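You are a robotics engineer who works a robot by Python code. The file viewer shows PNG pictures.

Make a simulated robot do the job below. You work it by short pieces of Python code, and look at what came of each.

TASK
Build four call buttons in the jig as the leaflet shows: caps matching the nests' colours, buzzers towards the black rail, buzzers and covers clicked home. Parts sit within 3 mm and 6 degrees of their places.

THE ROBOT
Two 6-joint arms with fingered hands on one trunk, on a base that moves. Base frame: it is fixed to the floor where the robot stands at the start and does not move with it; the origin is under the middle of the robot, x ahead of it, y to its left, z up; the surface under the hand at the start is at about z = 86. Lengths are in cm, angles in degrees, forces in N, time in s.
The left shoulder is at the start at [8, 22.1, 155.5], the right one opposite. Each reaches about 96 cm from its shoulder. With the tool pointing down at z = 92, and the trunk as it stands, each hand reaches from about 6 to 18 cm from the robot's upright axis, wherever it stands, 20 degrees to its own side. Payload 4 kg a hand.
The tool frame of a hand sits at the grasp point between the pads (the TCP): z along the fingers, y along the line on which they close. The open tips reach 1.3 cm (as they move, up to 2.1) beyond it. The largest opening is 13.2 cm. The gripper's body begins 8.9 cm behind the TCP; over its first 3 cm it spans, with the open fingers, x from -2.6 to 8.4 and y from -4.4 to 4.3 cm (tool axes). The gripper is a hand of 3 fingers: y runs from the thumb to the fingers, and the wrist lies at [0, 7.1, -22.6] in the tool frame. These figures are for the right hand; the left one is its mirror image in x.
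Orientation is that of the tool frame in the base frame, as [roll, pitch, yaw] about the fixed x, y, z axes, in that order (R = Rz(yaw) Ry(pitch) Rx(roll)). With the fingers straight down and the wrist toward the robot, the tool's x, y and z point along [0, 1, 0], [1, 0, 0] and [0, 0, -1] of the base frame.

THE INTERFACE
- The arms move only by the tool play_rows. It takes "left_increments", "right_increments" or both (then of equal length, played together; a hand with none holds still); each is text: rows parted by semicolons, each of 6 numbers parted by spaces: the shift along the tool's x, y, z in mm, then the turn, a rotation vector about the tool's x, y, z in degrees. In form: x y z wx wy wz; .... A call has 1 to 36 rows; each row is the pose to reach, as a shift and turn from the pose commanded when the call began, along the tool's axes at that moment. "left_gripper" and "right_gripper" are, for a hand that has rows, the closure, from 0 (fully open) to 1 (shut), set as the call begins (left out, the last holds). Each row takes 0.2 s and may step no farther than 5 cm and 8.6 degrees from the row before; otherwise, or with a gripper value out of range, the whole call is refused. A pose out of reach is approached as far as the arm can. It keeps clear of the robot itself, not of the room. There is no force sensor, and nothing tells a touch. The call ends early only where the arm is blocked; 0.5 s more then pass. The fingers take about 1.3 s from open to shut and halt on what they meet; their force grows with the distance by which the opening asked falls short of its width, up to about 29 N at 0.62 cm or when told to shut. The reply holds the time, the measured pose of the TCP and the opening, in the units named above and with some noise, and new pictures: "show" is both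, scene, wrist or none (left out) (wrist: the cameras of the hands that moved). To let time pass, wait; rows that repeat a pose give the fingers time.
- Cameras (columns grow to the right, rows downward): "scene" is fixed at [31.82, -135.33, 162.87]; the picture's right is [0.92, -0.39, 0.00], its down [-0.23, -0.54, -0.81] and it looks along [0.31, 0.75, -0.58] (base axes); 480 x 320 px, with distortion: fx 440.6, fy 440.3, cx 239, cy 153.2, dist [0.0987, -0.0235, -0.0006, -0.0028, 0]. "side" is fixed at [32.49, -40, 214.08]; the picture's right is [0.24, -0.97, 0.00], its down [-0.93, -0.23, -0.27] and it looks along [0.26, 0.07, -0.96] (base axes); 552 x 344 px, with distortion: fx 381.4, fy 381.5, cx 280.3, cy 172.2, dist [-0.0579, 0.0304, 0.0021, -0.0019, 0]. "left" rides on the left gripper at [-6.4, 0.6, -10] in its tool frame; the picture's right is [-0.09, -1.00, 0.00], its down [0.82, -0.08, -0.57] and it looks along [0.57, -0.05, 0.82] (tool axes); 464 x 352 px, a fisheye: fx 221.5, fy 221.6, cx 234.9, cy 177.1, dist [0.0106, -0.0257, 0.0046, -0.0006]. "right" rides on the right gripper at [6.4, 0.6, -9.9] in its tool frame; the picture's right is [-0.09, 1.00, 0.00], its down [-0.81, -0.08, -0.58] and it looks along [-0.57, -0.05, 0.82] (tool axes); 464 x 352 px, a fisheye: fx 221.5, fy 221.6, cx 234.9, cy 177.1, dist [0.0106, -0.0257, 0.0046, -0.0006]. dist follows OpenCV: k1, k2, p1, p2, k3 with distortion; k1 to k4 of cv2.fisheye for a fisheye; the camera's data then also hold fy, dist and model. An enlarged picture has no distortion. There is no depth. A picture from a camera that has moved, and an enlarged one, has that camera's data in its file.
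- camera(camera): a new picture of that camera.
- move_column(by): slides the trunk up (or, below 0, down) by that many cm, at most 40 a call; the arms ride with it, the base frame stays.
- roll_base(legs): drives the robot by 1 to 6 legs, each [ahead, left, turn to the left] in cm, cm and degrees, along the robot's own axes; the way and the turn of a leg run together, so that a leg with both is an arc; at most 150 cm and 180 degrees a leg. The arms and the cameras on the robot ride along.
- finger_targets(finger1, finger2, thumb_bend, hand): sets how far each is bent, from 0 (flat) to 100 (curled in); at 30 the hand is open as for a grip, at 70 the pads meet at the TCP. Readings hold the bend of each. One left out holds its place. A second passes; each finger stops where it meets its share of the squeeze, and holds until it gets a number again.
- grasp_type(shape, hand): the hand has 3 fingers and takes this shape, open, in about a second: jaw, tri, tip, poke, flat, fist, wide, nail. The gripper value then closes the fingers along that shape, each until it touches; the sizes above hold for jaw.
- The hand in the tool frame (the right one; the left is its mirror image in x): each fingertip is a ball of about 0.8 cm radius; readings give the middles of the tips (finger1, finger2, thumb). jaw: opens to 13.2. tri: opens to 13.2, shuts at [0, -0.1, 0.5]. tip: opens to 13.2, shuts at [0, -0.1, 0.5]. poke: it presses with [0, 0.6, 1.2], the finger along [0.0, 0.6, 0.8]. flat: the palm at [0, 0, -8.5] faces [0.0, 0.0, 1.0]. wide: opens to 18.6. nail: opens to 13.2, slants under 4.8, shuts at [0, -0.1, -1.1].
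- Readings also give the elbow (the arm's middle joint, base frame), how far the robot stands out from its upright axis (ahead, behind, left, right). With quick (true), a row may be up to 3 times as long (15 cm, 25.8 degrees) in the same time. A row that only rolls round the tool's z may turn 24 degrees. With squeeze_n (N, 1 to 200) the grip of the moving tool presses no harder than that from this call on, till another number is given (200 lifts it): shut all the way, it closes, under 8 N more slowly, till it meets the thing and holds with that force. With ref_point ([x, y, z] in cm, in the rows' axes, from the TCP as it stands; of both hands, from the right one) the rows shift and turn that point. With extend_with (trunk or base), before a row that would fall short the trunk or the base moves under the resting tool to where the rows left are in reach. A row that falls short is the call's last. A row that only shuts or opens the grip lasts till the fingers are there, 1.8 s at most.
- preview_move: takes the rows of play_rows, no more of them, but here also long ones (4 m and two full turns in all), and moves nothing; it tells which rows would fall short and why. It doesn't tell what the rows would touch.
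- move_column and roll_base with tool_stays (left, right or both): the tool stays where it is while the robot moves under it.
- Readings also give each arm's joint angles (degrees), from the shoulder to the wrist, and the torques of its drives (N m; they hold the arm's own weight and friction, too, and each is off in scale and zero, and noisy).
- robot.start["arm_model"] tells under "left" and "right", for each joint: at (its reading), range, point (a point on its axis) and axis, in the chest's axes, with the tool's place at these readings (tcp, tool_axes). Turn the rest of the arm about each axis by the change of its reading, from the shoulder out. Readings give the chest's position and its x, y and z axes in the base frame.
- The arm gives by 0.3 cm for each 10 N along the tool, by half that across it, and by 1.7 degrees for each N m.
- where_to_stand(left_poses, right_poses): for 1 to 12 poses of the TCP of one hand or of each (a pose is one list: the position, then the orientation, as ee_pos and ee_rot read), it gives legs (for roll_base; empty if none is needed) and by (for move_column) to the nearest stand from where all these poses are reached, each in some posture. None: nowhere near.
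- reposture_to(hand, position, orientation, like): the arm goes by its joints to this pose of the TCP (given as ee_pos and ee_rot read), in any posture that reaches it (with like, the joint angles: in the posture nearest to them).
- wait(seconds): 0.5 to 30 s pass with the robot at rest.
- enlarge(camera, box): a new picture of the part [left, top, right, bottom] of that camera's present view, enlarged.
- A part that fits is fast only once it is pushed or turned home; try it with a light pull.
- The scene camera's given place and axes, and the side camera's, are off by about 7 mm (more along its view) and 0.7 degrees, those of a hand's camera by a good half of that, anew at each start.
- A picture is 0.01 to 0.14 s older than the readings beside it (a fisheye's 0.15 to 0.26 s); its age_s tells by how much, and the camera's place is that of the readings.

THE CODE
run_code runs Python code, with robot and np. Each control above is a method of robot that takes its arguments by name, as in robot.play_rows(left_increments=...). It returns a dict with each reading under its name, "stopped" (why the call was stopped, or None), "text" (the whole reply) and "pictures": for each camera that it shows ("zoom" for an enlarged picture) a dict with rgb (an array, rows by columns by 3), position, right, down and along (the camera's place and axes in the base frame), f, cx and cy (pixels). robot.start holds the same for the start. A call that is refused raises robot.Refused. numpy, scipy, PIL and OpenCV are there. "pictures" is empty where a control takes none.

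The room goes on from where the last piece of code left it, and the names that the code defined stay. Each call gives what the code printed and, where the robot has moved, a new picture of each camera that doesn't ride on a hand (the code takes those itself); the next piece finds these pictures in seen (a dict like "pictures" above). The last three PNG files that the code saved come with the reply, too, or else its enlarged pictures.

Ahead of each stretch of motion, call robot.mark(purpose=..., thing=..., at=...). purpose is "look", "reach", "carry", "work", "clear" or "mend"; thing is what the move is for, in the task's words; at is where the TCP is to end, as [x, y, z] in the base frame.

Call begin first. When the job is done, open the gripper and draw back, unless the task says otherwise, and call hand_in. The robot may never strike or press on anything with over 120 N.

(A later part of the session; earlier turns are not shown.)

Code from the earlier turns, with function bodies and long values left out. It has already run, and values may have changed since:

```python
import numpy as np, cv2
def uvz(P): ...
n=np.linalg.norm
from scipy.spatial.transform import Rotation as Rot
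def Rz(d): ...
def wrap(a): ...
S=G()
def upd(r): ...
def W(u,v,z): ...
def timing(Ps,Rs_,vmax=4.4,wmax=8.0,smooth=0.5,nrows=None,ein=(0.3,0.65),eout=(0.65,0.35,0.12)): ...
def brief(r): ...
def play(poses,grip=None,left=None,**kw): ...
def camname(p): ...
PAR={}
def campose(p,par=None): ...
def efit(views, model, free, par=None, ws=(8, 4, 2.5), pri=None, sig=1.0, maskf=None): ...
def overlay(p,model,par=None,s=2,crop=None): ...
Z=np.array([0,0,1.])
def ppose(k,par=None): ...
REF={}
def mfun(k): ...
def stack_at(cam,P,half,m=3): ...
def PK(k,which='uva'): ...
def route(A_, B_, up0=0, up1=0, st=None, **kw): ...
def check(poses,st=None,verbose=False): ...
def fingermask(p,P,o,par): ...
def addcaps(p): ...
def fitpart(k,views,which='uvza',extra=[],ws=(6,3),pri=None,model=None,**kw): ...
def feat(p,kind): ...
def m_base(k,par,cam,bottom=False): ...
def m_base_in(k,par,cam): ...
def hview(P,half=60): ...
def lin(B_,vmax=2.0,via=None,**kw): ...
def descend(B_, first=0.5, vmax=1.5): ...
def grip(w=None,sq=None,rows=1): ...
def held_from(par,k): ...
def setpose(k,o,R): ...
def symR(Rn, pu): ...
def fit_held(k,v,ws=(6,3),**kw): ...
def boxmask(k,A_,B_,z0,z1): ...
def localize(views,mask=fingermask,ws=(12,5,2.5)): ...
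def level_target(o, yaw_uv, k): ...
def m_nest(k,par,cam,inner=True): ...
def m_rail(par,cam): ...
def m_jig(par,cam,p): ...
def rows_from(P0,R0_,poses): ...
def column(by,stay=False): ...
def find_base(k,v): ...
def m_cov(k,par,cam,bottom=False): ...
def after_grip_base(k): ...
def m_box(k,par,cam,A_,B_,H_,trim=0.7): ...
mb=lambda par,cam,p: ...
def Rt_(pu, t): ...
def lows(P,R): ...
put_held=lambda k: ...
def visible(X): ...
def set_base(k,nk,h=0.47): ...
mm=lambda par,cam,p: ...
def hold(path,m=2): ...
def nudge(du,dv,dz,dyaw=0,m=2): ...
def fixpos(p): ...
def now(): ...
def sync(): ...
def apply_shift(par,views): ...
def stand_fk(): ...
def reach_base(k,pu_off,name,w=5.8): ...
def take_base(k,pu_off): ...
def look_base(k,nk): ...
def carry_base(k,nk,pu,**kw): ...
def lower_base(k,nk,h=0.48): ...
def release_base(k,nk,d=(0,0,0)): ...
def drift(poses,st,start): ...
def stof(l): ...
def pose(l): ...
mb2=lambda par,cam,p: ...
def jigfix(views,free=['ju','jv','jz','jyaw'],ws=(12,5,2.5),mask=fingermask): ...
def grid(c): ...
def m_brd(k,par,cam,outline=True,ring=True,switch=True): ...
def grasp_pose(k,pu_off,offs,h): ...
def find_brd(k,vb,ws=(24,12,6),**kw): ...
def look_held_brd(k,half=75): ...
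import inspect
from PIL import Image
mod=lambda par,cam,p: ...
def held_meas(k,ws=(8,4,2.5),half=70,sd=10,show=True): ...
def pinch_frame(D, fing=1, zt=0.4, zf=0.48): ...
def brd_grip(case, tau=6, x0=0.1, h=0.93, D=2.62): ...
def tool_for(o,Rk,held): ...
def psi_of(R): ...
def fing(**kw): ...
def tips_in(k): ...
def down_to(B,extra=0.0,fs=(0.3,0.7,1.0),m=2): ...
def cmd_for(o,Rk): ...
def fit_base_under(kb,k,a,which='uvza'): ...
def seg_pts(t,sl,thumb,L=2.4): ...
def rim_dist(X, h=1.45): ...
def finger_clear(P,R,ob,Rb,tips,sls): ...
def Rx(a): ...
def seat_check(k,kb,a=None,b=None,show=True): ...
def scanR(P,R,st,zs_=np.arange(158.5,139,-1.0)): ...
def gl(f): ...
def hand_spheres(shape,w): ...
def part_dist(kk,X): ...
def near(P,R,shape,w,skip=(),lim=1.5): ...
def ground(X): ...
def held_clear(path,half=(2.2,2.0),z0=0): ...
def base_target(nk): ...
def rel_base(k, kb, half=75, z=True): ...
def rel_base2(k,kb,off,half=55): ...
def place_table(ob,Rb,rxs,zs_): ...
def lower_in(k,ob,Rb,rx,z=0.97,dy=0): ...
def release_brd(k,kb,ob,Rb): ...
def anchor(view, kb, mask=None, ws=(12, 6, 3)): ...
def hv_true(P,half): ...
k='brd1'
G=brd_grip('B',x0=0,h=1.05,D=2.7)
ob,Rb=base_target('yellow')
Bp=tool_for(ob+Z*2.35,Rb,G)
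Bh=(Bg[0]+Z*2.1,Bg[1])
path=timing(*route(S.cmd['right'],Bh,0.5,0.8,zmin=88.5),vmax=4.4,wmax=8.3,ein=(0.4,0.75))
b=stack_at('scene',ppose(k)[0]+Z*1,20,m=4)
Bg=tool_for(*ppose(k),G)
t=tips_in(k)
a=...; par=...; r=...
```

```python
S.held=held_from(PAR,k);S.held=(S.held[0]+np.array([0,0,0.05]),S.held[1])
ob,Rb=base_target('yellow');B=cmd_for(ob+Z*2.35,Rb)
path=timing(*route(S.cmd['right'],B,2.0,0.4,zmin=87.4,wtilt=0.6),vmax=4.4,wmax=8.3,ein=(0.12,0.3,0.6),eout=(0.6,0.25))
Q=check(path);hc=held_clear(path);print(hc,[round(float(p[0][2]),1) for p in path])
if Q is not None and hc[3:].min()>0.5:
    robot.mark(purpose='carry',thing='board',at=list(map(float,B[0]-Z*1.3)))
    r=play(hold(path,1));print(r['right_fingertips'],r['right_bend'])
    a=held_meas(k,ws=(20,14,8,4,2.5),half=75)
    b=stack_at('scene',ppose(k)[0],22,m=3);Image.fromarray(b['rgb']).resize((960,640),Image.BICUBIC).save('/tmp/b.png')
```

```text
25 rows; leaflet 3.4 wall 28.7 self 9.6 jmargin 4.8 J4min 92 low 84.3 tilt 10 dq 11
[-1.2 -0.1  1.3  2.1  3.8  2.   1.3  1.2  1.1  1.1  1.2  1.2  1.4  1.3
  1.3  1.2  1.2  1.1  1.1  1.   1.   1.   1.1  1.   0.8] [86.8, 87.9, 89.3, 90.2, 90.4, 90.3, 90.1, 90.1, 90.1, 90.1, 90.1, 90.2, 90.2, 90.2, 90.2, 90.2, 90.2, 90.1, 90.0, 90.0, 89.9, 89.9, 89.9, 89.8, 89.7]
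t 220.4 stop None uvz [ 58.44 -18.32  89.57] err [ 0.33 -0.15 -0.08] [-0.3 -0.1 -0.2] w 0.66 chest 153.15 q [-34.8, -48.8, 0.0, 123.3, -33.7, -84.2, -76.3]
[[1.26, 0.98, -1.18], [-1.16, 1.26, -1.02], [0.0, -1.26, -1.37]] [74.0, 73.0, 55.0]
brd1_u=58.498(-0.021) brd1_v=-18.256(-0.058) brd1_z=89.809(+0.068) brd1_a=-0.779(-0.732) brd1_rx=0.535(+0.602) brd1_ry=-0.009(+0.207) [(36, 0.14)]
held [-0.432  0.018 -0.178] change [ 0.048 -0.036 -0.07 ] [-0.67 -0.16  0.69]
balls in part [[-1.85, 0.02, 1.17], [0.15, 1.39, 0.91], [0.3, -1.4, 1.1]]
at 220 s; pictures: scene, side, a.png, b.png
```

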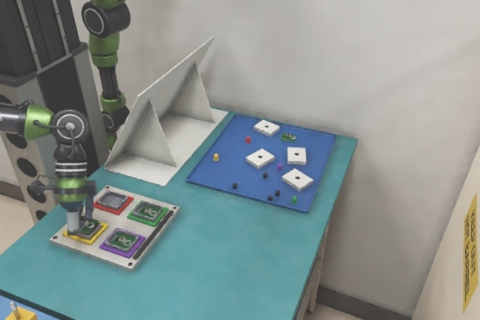

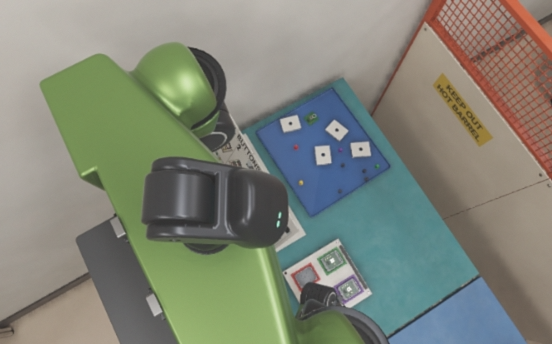

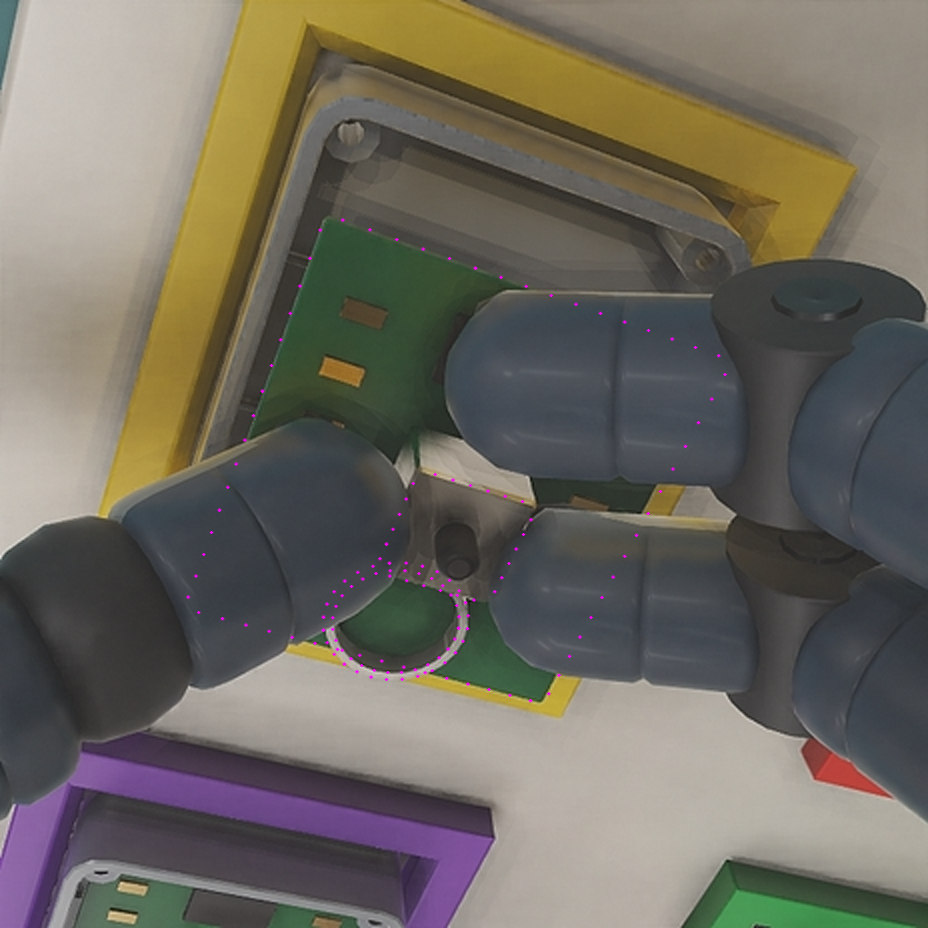

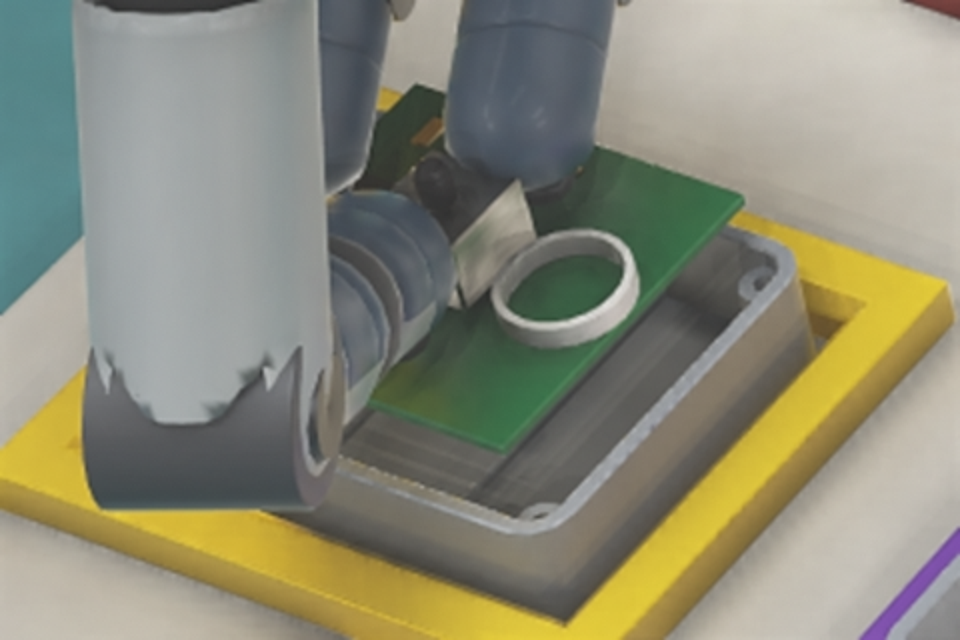

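```python
def shiftview(v,d):
    v=dict(v);v['position']=np.array(v['position'])-d
    if 'caps' in v: v['caps']=[(c-d,r_) for c,r_ in v['caps']]
    return v
def scenemask(k=None,box=None):
    P,R=now();H=hand_spheres(S.r['right_shape'] if S.r['right_shape'] in('nail','tip') else 'jaw',S.r['right_width']);X=P+H[:,:3]@R.T
    bm=boxmask(k,*box) if box else None
    def f(p,Pt,cam,par):
        ok=bm(p,Pt,cam,par) if bm else fingermask(p,Pt,cam,par)
        if camname(p)!='hand':
            d=Pt-cam;L=n(d,axis=1);d=d/L[:,None]
            for c,rr in zip(X,H[:,3]):
                t=np.clip(d@(c-cam),0,L);ok&=n(cam+d*t[:,None]-c,axis=1)>rr+0.25
        return ok
    return f
def both_rel(k,kb,box=(2.3,2.1,-0.05,0.5)):
    mk=scenemask(k,box);o0,R0_=ppose(k)
    aw=hview(ppose(kb)[0]+Z*1.2,115);pj_=jigfix([aw],['ju','jv','jz'],mask=mk);d=W(pj_['ju']-PAR['ju'],pj_['jv']-PAR['jv'],pj_['jz']-PAR['jz'])
    az=hview(ppose(kb)[0]+Z*1.5,75)
    keep={x:PAR[x] for x in PAR if x.startswith(kb+'_')};o_,R_=ppose(kb);setpose(kb,np.r_[o_[:2],87.392]+d,R_)
    REF[kb]=ppose(kb);f=PK(kb,list('uva'));pb,_=efit([az],lambda par,cam,p:m_base(kb,par,cam),f,ws=(5,3),maskf=mk);REF.pop(kb)
    print('base',' '.join(f'{pb[x]-PAR[x]:+.3f}' for x in f),efit.info);PAR.update(pb)
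    vs=anchor(stack_at('scene',ppose(kb)[0]+Z*1.6,20,m=6),kb,mask=mk)
    REF[k]=ppose(k);f=PK(k,['u','v','z','a','rx','ry'])
    par,_=efit([az,vs],lambda par,cam,p:mfun(k)(k,par,cam),f,ws=(12,6,3),pri={k+'_rx':(PAR[k+'_rx'],3),k+'_ry':(PAR[k+'_ry'],3)},maskf=scenemask());REF.pop(k)
    print('part',' '.join(f'{par[x]-PAR[x]:+.3f}' for x in f),efit.info);PAR.update(par);S.held=held_from(PAR,k)
    mdl=lambda p_,cam,p:m_base(kb,p_,cam)+mfun(k)(k,p_,cam)
    Image.fromarray(overlay(az,mdl,PAR,2)).save('/tmp/a.png');Image.fromarray(overlay(vs,mdl,PAR,2)).save('/tmp/b.png')
    ob,Rb=ppose(kb);Rb=Rz(wrap(2*PAR[kb+'_a'])/2-45.7);o,Rk=ppose(k);PAR.update(keep)
    print('part in base',(Rb.T@(o-ob)).round(3),np.degrees(Rot.from_matrix(Rb.T@Rk).as_rotvec()).round(2));return ob,Rb
ob,Rb=both_rel(k,'base2')
place_table(ob,Rb,(0,-3,-6),(1.2,1.1,1.0))
```

```text
jig shift {'ju': 0.032, 'jv': 0.013, 'jz': -0.033} [(98, 0.28)]
base -0.068 -0.016 +0.301 [(35, 0.37)]
anchor scene [ 0.02 -0.02  0.  ] [(37, 0.48)]
part +0.063 +0.014 -0.094 +0.252 -0.704 -0.572 [(35, 0.12), (12, 0.19)]
part in base [ 0.079 -0.043  2.356] [-0.17 -0.58 -0.96]
0 1.2 edges 1.2 1.2 [0.58, 0.2, 0.35] [0.44, 0.21, 0.12]
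0 1.1 edges 1.1 1.1 [0.5, 0.11, 0.26] [0.36, 0.12, 0.03]
0 1.0 edges 1.0 1.0 [0.43, 0.02, 0.18] [0.28, 0.03, -0.05]
-3 1.2 edges 1.3 1.1 [0.57, 0.09, 0.45] [0.42, 0.11, 0.22]
-3 1.1 edges 1.2 1.0 [0.49, 0.0, 0.36] [0.34, 0.01, 0.13]
-3 1.0 edges 1.1 0.9 [0.42, -0.09, 0.28] [0.26, -0.08, 0.05]
-6 1.2 edges 1.41 0.99 [0.56, -0.01, 0.54] [0.39, -0.0, 0.32]
-6 1.1 edges 1.31 0.89 [0.48, -0.11, 0.46] [0.31, -0.1, 0.23]
-6 1.0 edges 1.21 0.79 [0.39, -0.2, 0.39] [0.23, -0.19, 0.15]
at 220 s; pictures: a.png, b.png
```

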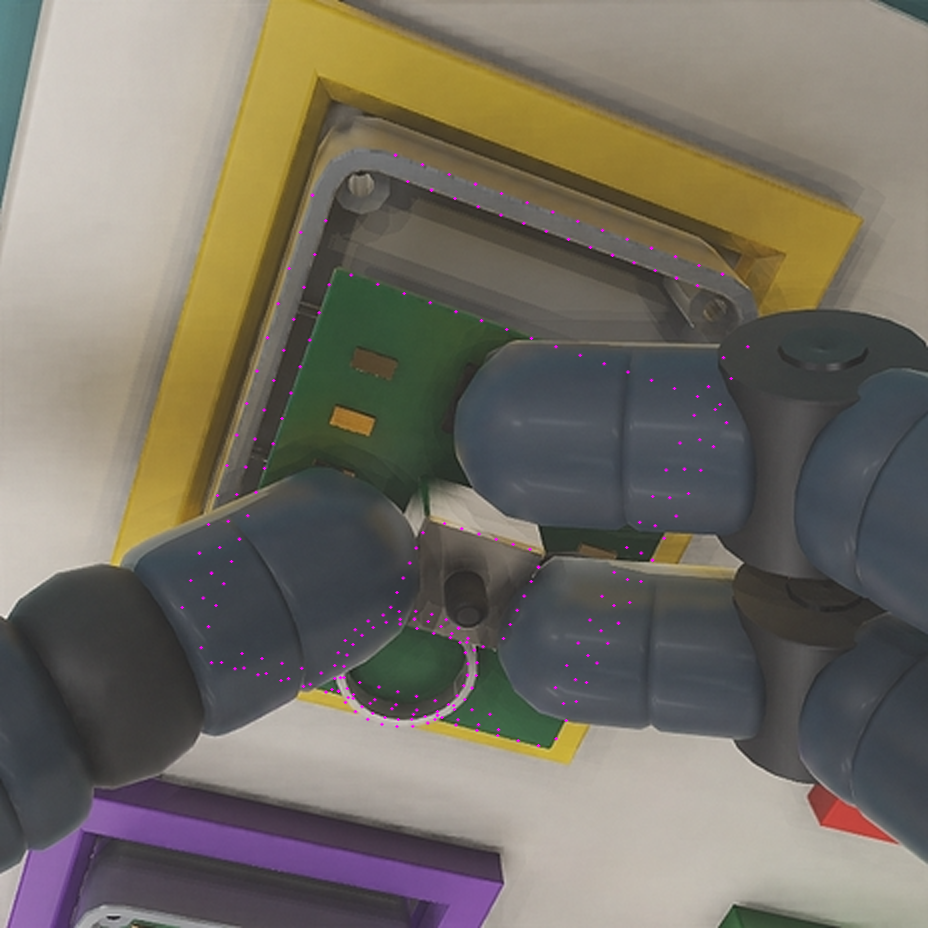

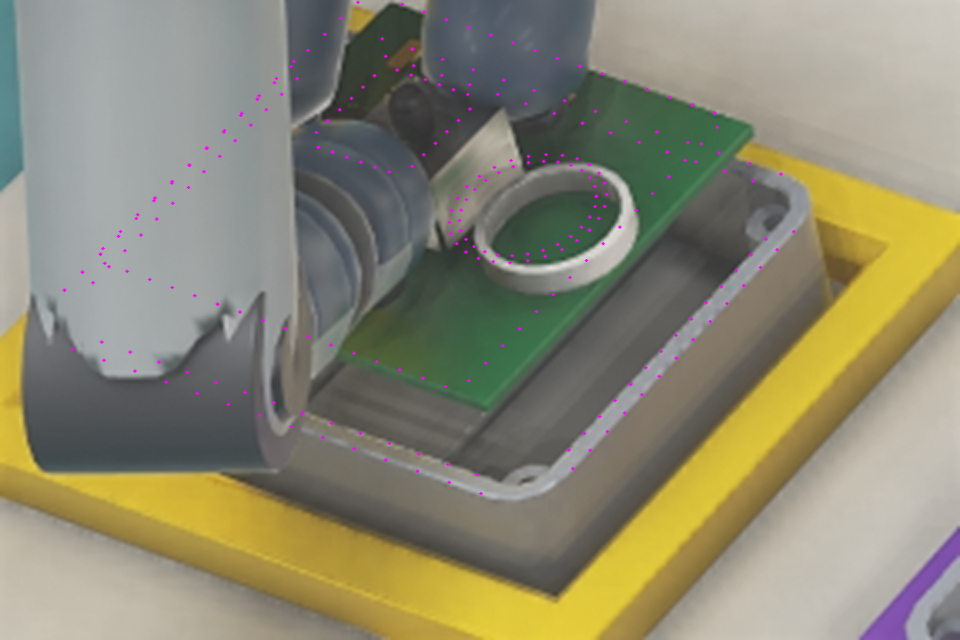

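```python
r=upd(robot.wait(seconds=0.5));brief(r)
a=held_meas(k,ws=(8,4,2.5),half=75,show=False)
ob,Rb=both_rel(k,'base2')
```

```text
t 220.9 stop None uvz [ 58.44 -18.32  89.57] err [ 0.34 -0.15 -0.08] [-0.3  0.1 -0.3] w 0.66 chest 153.15 q [-34.8, -48.8, 0.0, 123.2, -33.7, -84.2, -76.4]
brd1_u=58.549(-0.012) brd1_v=-18.242(+0.001) brd1_z=89.731(+0.015) brd1_a=-0.402(+0.139) brd1_rx=0.605(+0.784) brd1_ry=-0.291(+0.286) [(36, 0.06)]
held [-0.488  0.001 -0.103] change [ 0.011  0.008 -0.014] [-0.82 -0.08 -0.19]
balls in part [[-1.89, 0.02, 1.26], [0.12, 1.38, 0.99], [0.25, -1.41, 1.18]]
jig shift {'ju': -0.109, 'jv': -0.054, 'jz': -0.011} [(102, 0.19)]
base -0.037 -0.015 +0.185 [(41, 0.33)]
anchor scene [-0.05  0.04  0.  ] [(26, 0.24)]
part +0.169 +0.059 -0.248 +0.960 +0.175 -0.878 [(33, 0.15), (21, 0.5)]
part in base [0.347 0.082 2.102] [ 0.78 -1.17  0.24]
at 221 s; pictures: scene, side, a.png, b.png
```

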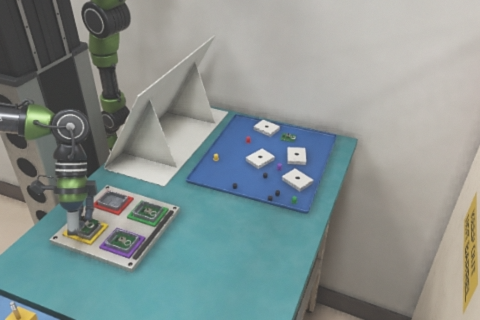

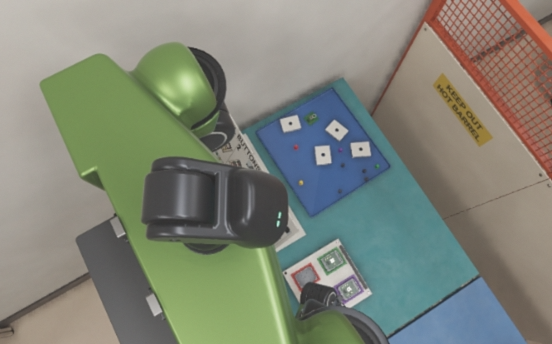

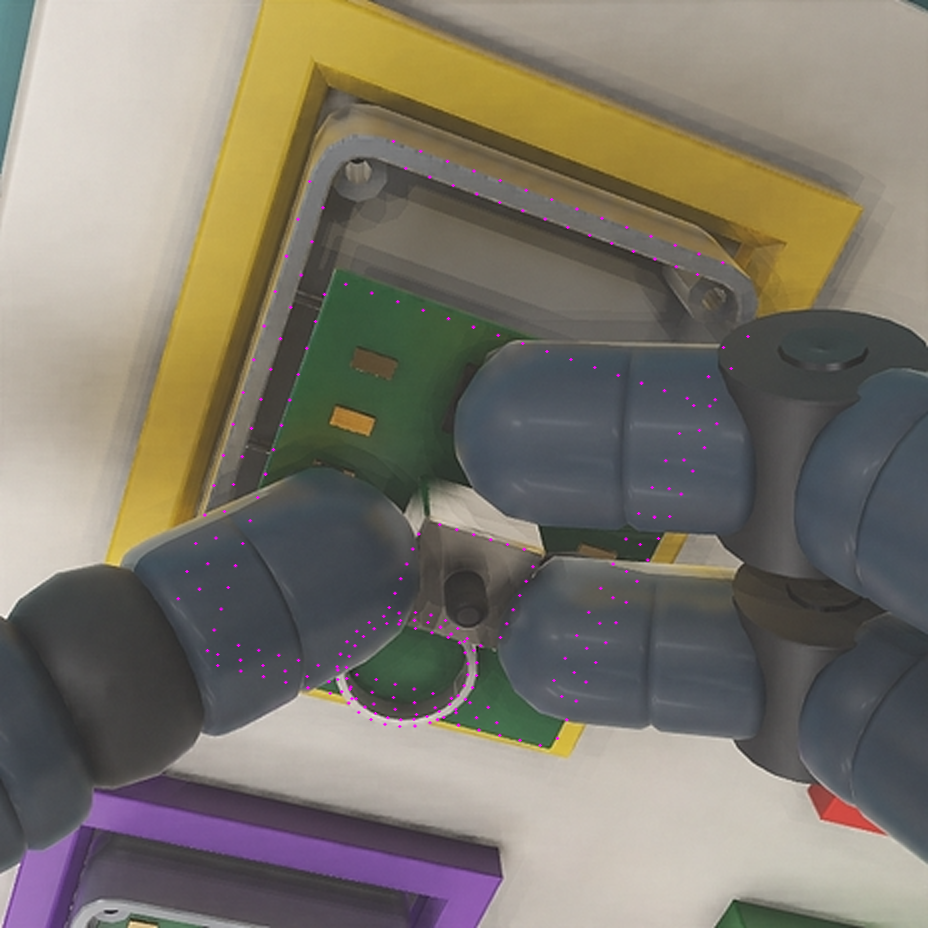

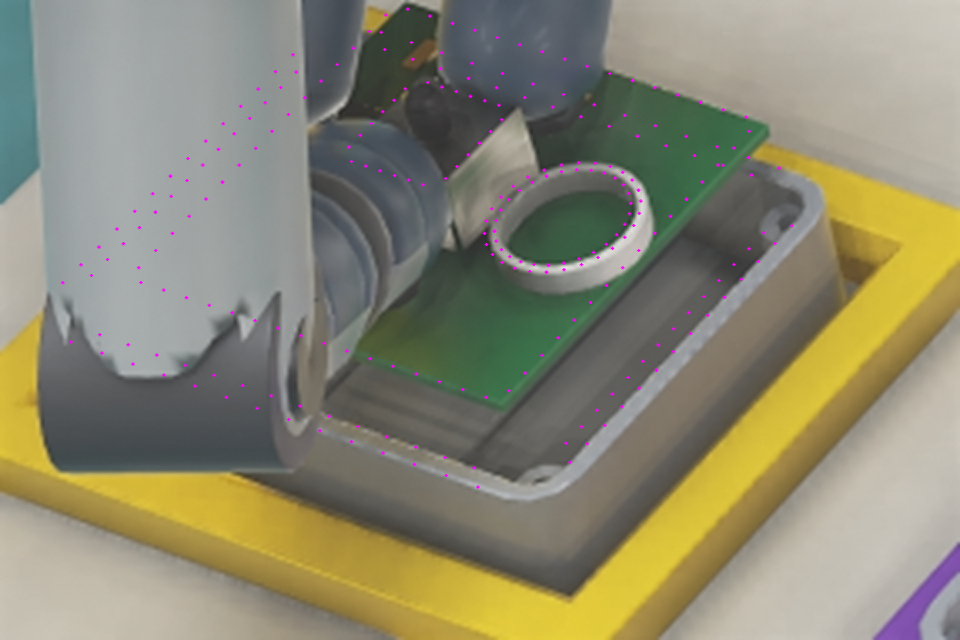

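```python
src=inspect.getsource(both_rel).replace("vs=anchor(stack_at('scene',ppose(kb)[0]+Z*1.6,20,m=6),kb,mask=mk)","vs=anchor(shiftview(stack_at('scene',ppose(kb)[0]+Z*1.6,20,m=6),-d),kb,mask=mk,ws=(5,3))")
exec(src)
a=held_meas(k,ws=(12,8,4,2.5),half=75,show=False)
ob,Rb=both_rel(k,'base2')
```

```text
brd1_u=58.570(-0.148) brd1_v=-18.230(-0.047) brd1_z=89.700(+0.217) brd1_a=-0.327(-0.877) brd1_rx=0.701(-0.079) brd1_ry=-0.313(+0.856) [(35, 0.08)]
held [-0.514 -0.001 -0.074] change [ 0.164  0.044 -0.206] [-0.35  0.71  0.94]
balls in part [[-1.91, 0.01, 1.29], [0.1, 1.37, 1.01], [0.23, -1.42, 1.21]]
jig shift {'ju': -0.109, 'jv': -0.054, 'jz': -0.011} [(97, 0.19)]
base -0.038 -0.014 +0.194 [(38, 0.33)]
anchor hand [ 0.11 -0.09  0.  ] [(5, 0.44)]
part -0.005 -0.002 +0.007 +0.016 +0.460 +0.200 [(33, 0.17), (14, 0.08)]
part in base [0.194 0.033 2.327] [ 1.16 -0.12 -0.64]
at 221 s; pictures: a.png, b.png
```

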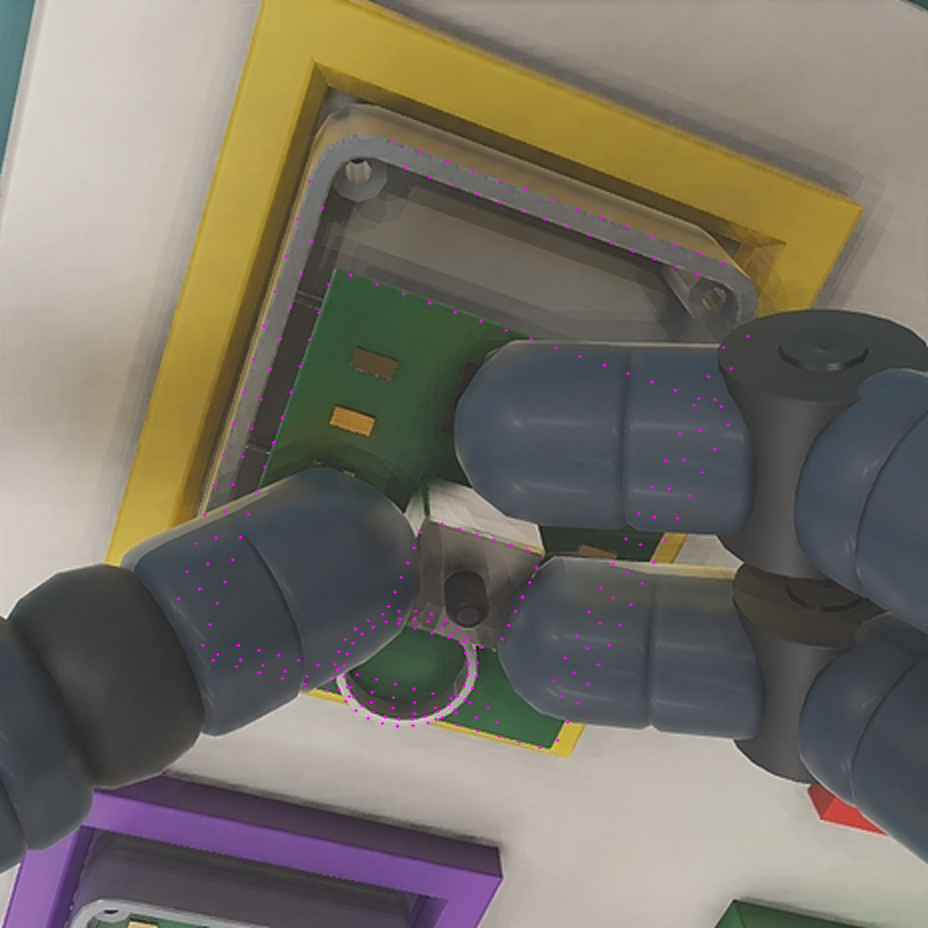

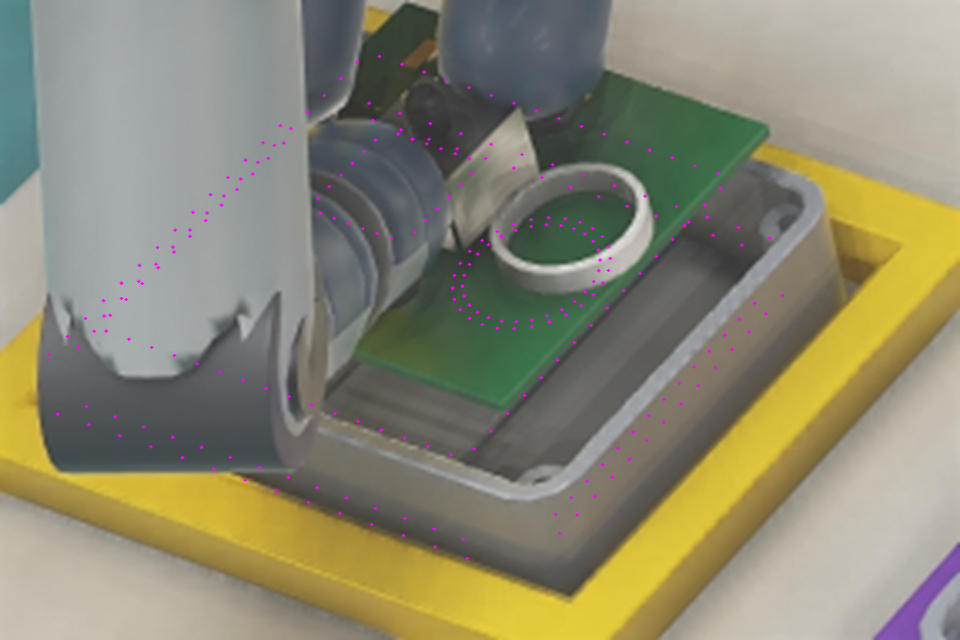

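```python
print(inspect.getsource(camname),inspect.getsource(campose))
_camname=camname
def camname(p): return p.get('cam') or _camname(p)
def shiftview(v,d):
    v=dict(v);v['cam']=camname(v);v['position']=np.array(v['position'])-d
    if 'caps' in v: v['caps']=[(c-d,r_) for c,r_ in v['caps']]
    return v
def anchor(view,kb,mask=None,ws=(12,6,3)):
    REF[kb]=ppose(kb);f=PK(kb,list('uv'))
    pb,_=efit([view],lambda par,cam,p:m_base(kb,par,cam),f,ws=ws,maskf=mask or fingermask);REF.pop(kb)
    d=W(pb[kb+'_u']-PAR[kb+'_u'],pb[kb+'_v']-PAR[kb+'_v'],0);print('anchor',camname(view),uvz(d).round(2),efit.info);return shiftview(view,d)
ob,Rb=both_rel(k,'base2')
```

```text
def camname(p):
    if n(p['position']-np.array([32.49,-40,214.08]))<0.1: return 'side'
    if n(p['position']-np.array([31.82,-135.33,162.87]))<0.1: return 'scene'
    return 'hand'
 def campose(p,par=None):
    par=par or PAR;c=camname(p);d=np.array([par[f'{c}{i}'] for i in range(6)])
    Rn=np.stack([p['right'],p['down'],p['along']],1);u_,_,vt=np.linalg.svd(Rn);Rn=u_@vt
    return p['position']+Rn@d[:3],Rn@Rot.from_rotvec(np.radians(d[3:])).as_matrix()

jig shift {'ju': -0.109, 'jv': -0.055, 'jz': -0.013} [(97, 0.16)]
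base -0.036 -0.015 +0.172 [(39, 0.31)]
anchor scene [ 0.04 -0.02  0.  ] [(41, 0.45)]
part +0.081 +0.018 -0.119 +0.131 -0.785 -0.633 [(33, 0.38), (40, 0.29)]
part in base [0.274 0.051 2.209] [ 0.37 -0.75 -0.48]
at 221 s; pictures: a.png, b.png
```

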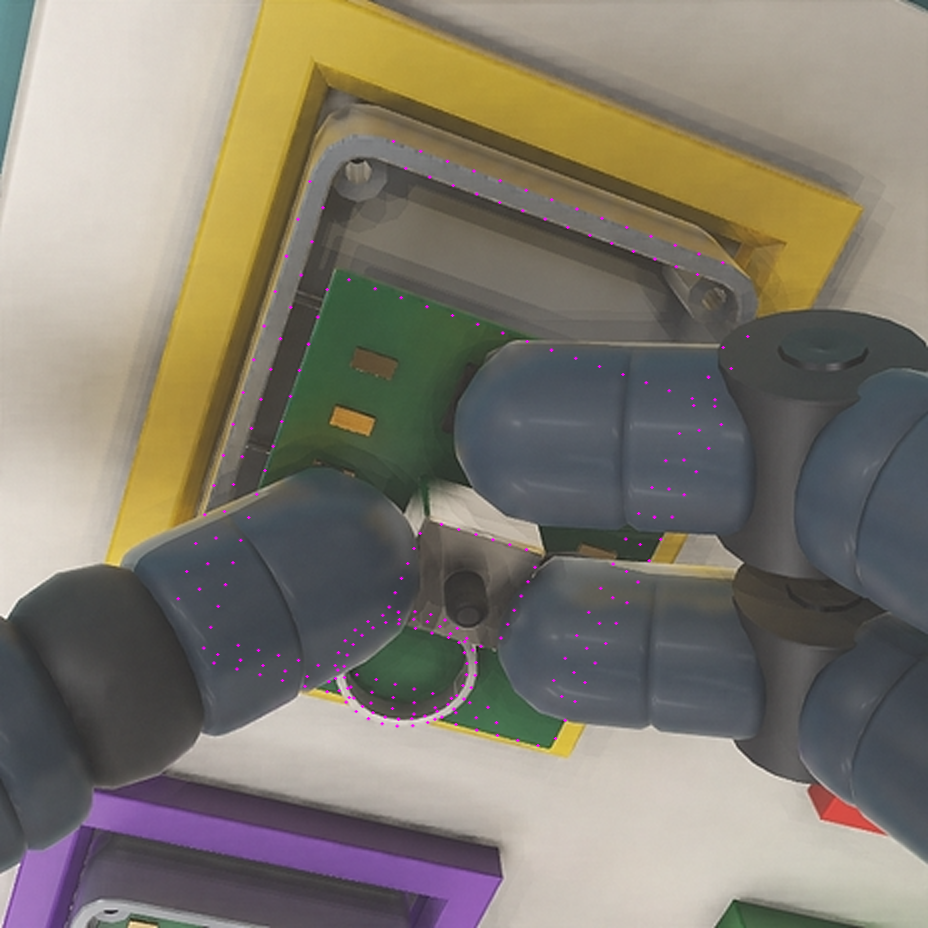

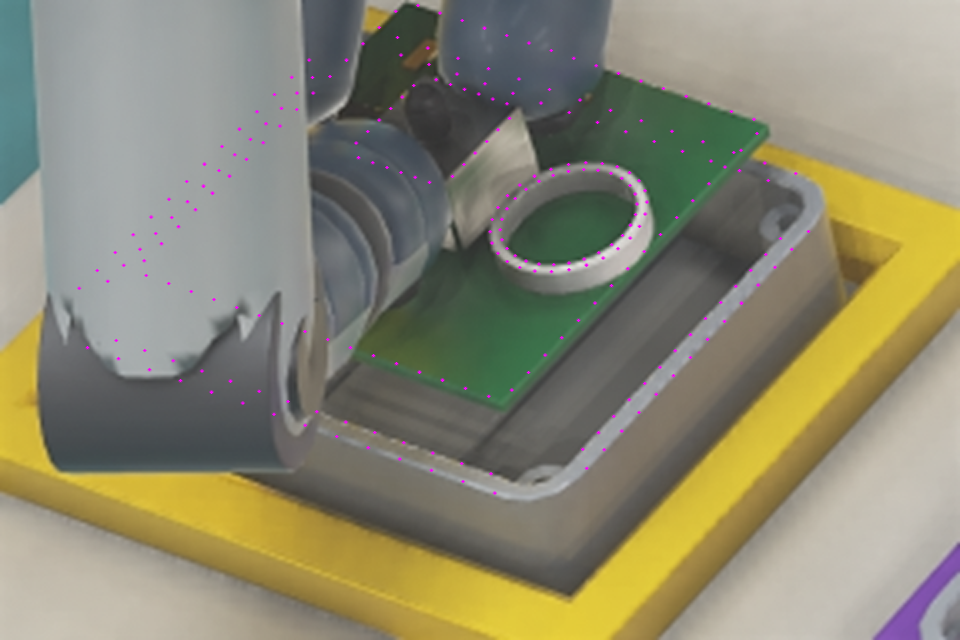

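```python
B=cmd_for(ob+Z*1.62-Rb[:,0]*0.07,Rb);P,R=S.cmd['right']
r=play([(np.r_[B[0][:2],P[2]-0.2],B[1]),B,B,B])
put_held(k);ob,Rb=both_rel(k,'base2')
place_table(ob,Rb,(0,),(1.2,1.1,1.0))
```

```text
t 221.7 stop None uvz [ 58.05 -18.39  89.03] err [ 0.29 -0.12 -0.04] [-0.2 -0.   0.1] w 0.66 chest 153.15 q [-36.0, -48.4, 0.0, 122.2, -33.4, -84.5, -76.2]
jig shift {'ju': -0.078, 'jv': -0.06, 'jz': -0.163} [(110, 0.37)]
base -0.058 -0.029 -0.067 [(38, 0.4)]
anchor scene [0.06 0.02 0.  ] [(37, 0.42)]
part +0.055 -0.006 -0.075 -0.488 +0.269 -0.214 [(30, 0.27), (33, 0.33)]
part in base [-0.026  0.016  1.693] [ 0.3  -0.02  0.02]
0 1.2 edges 1.2 1.2 [0.68, 0.37, 0.53] [0.55, 0.38, 0.31]
0 1.1 edges 1.1 1.1 [0.59, 0.28, 0.45] [0.46, 0.29, 0.22]
0 1.0 edges 1.0 1.0 [0.51, 0.19, 0.37] [0.38, 0.2, 0.13]
at 222 s; pictures: scene, side, a.png, b.png
```

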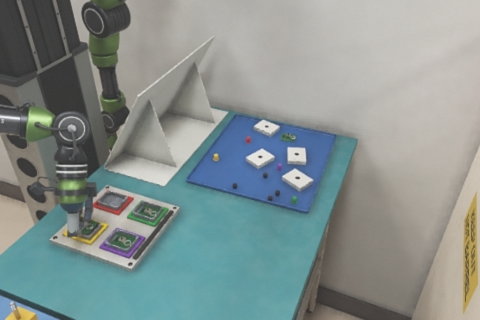

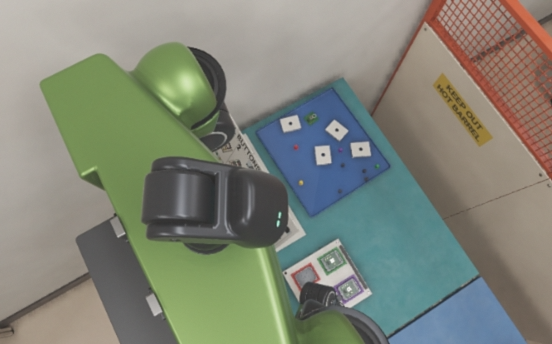

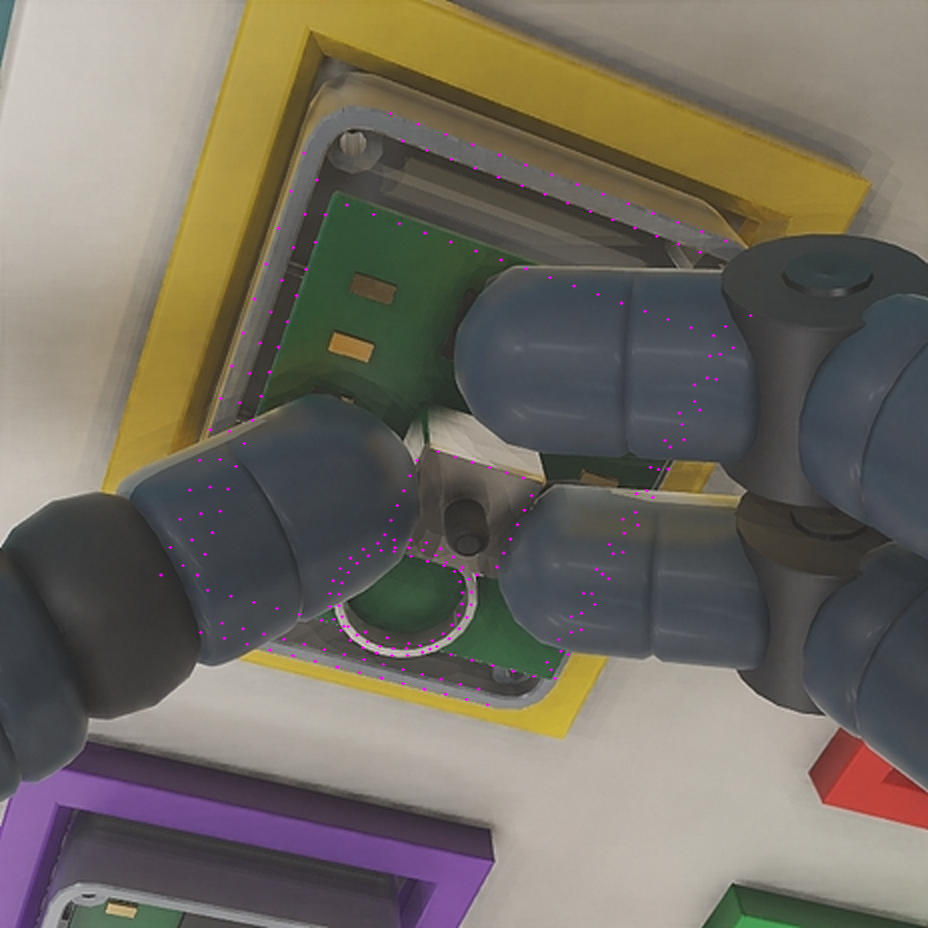

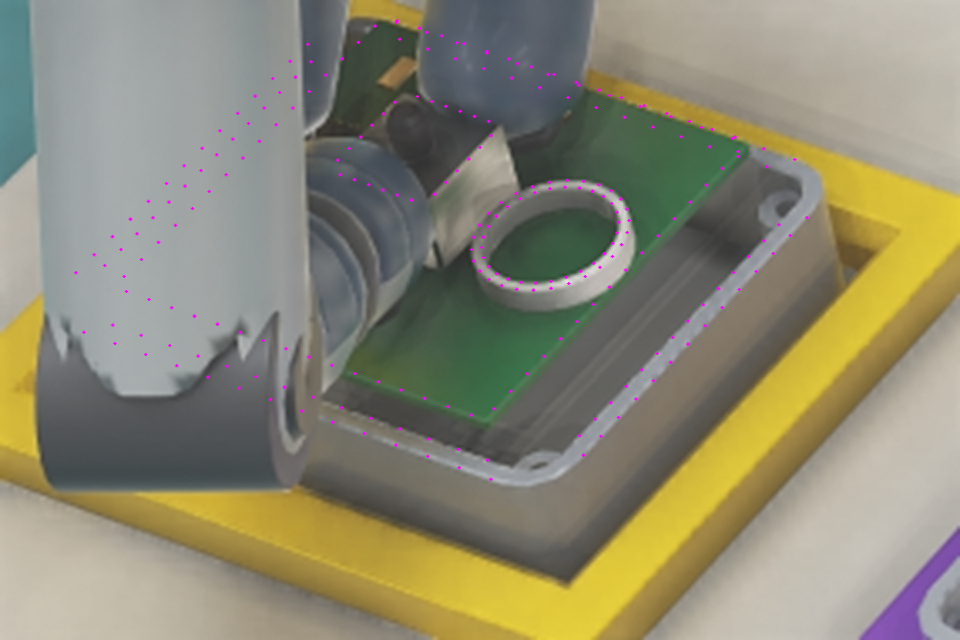

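```python
P,R=S.cmd['right'];B=(P-Z*0.67+Rb[:,0]*0.03,R)
robot.mark(purpose='carry',thing='board',at=list(map(float,B[0])))
h0=S.held
r=play([((P+B[0])/2,R),B,B]);print(r['right_joint torques'])
a=held_meas(k,ws=(14,8,4,2.5),half=80,show=False)
dang=np.degrees(Rot.from_matrix(S.held[1]@h0[1].T).magnitude());print('turned',dang)
if dang<4:
    setpose('base2',W(58.46,-18.22,87.392),Rb)
    a=release_brd(k,'base2',ob,Rb)
else:
    b=stack_at('scene',ppose(k)[0],22,m=3);Image.fromarray(b['rgb']).resize((960,640),Image.BICUBIC).save('/tmp/b.png');Image.fromarray(a['rgb']).save('/tmp/a.png')
```

```text
t 222.8 stop None uvz [ 58.06 -18.34  88.41] err [ 0.3  -0.07  0.01] [-0.2 -0.   0. ] w 0.66 chest 153.15 q [-36.1, -48.0, 0.0, 120.8, -33.5, -83.8, -75.6]
[0.15, -5.83, -0.39, 5.9, -0.3, -0.26, 0.02]
brd1_u=58.115(-0.270) brd1_v=-18.312(-0.043) brd1_z=88.561(+0.309) brd1_a=-1.629(-1.783) brd1_rx=-1.171(-1.418) brd1_ry=5.230(+5.222) [(29, 0.09)]
held [-0.366  0.046 -0.18 ] change [ 0.279  0.115 -0.281] [-1.34  5.08  2.19]
balls in part [[-1.86, -0.05, 1.03], [0.27, 1.24, 1.01], [0.26, -1.26, 1.06]]
turned 5.693202893650793
at 223 s; pictures: scene, side, b.png, a.png
```

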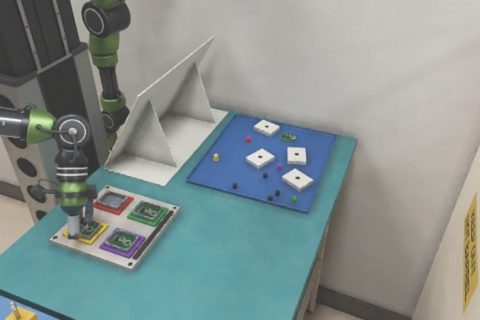

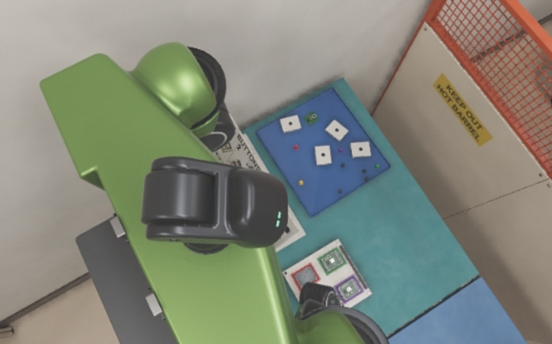

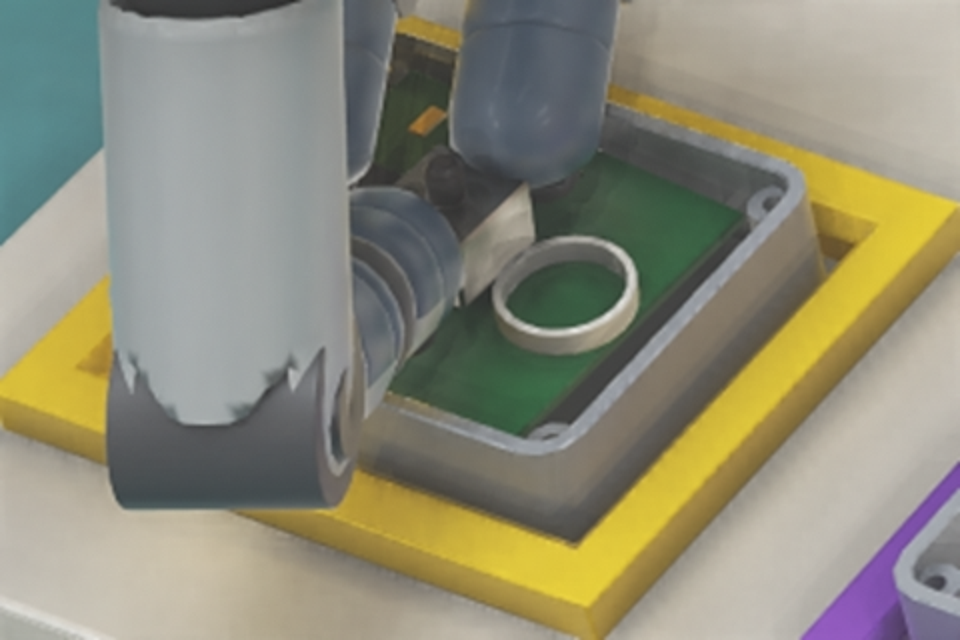

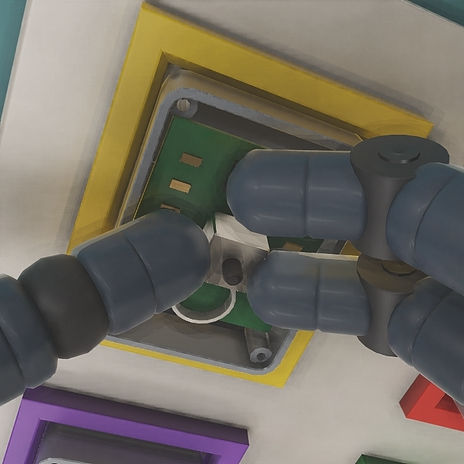

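```python
ob,Rb=both_rel(k,'base2')
v1=hview(ob+Rb@np.array([-2.3,-1.8,1.3]),30);v2=stack_at('scene',ob+Rb@np.array([-2.3,1.8,1.3]),10,m=6)
Image.fromarray(np.hstack([cv2.resize(v1['rgb'],(640,640)),cv2.resize(v2['rgb'],(960,640),interpolation=cv2.INTER_CUBIC)])).save('/tmp/c.png')
o,Rk=ppose(k)
for sx in(1,-1):
    for sy in(1,-1): print((Rb.T@(o+Rk@np.array([sx*2.2,sy*2.0,0])-ob)).round(2))
```

```text
jig shift {'ju': -0.036, 'jv': 0.002, 'jz': -0.099} [(98, 0.26)]
base -0.057 -0.069 -0.546 [(23, 0.47)]
anchor scene [0.03 0.08 0.  ] [(34, 0.47)]
part +0.064 +0.023 -0.118 +0.785 +4.206 -0.270 [(31, 0.07), (10, 0.63)]
part in base [-0.246 -0.027  1.15 ] [ 3.05  4.95 -0.43]
[1.97 1.96 1.07]
[ 1.93 -2.04  0.85]
[-2.42  1.98  1.45]
[-2.46 -2.01  1.23]
at 223 s; pictures: a.png, b.png, c.png
```

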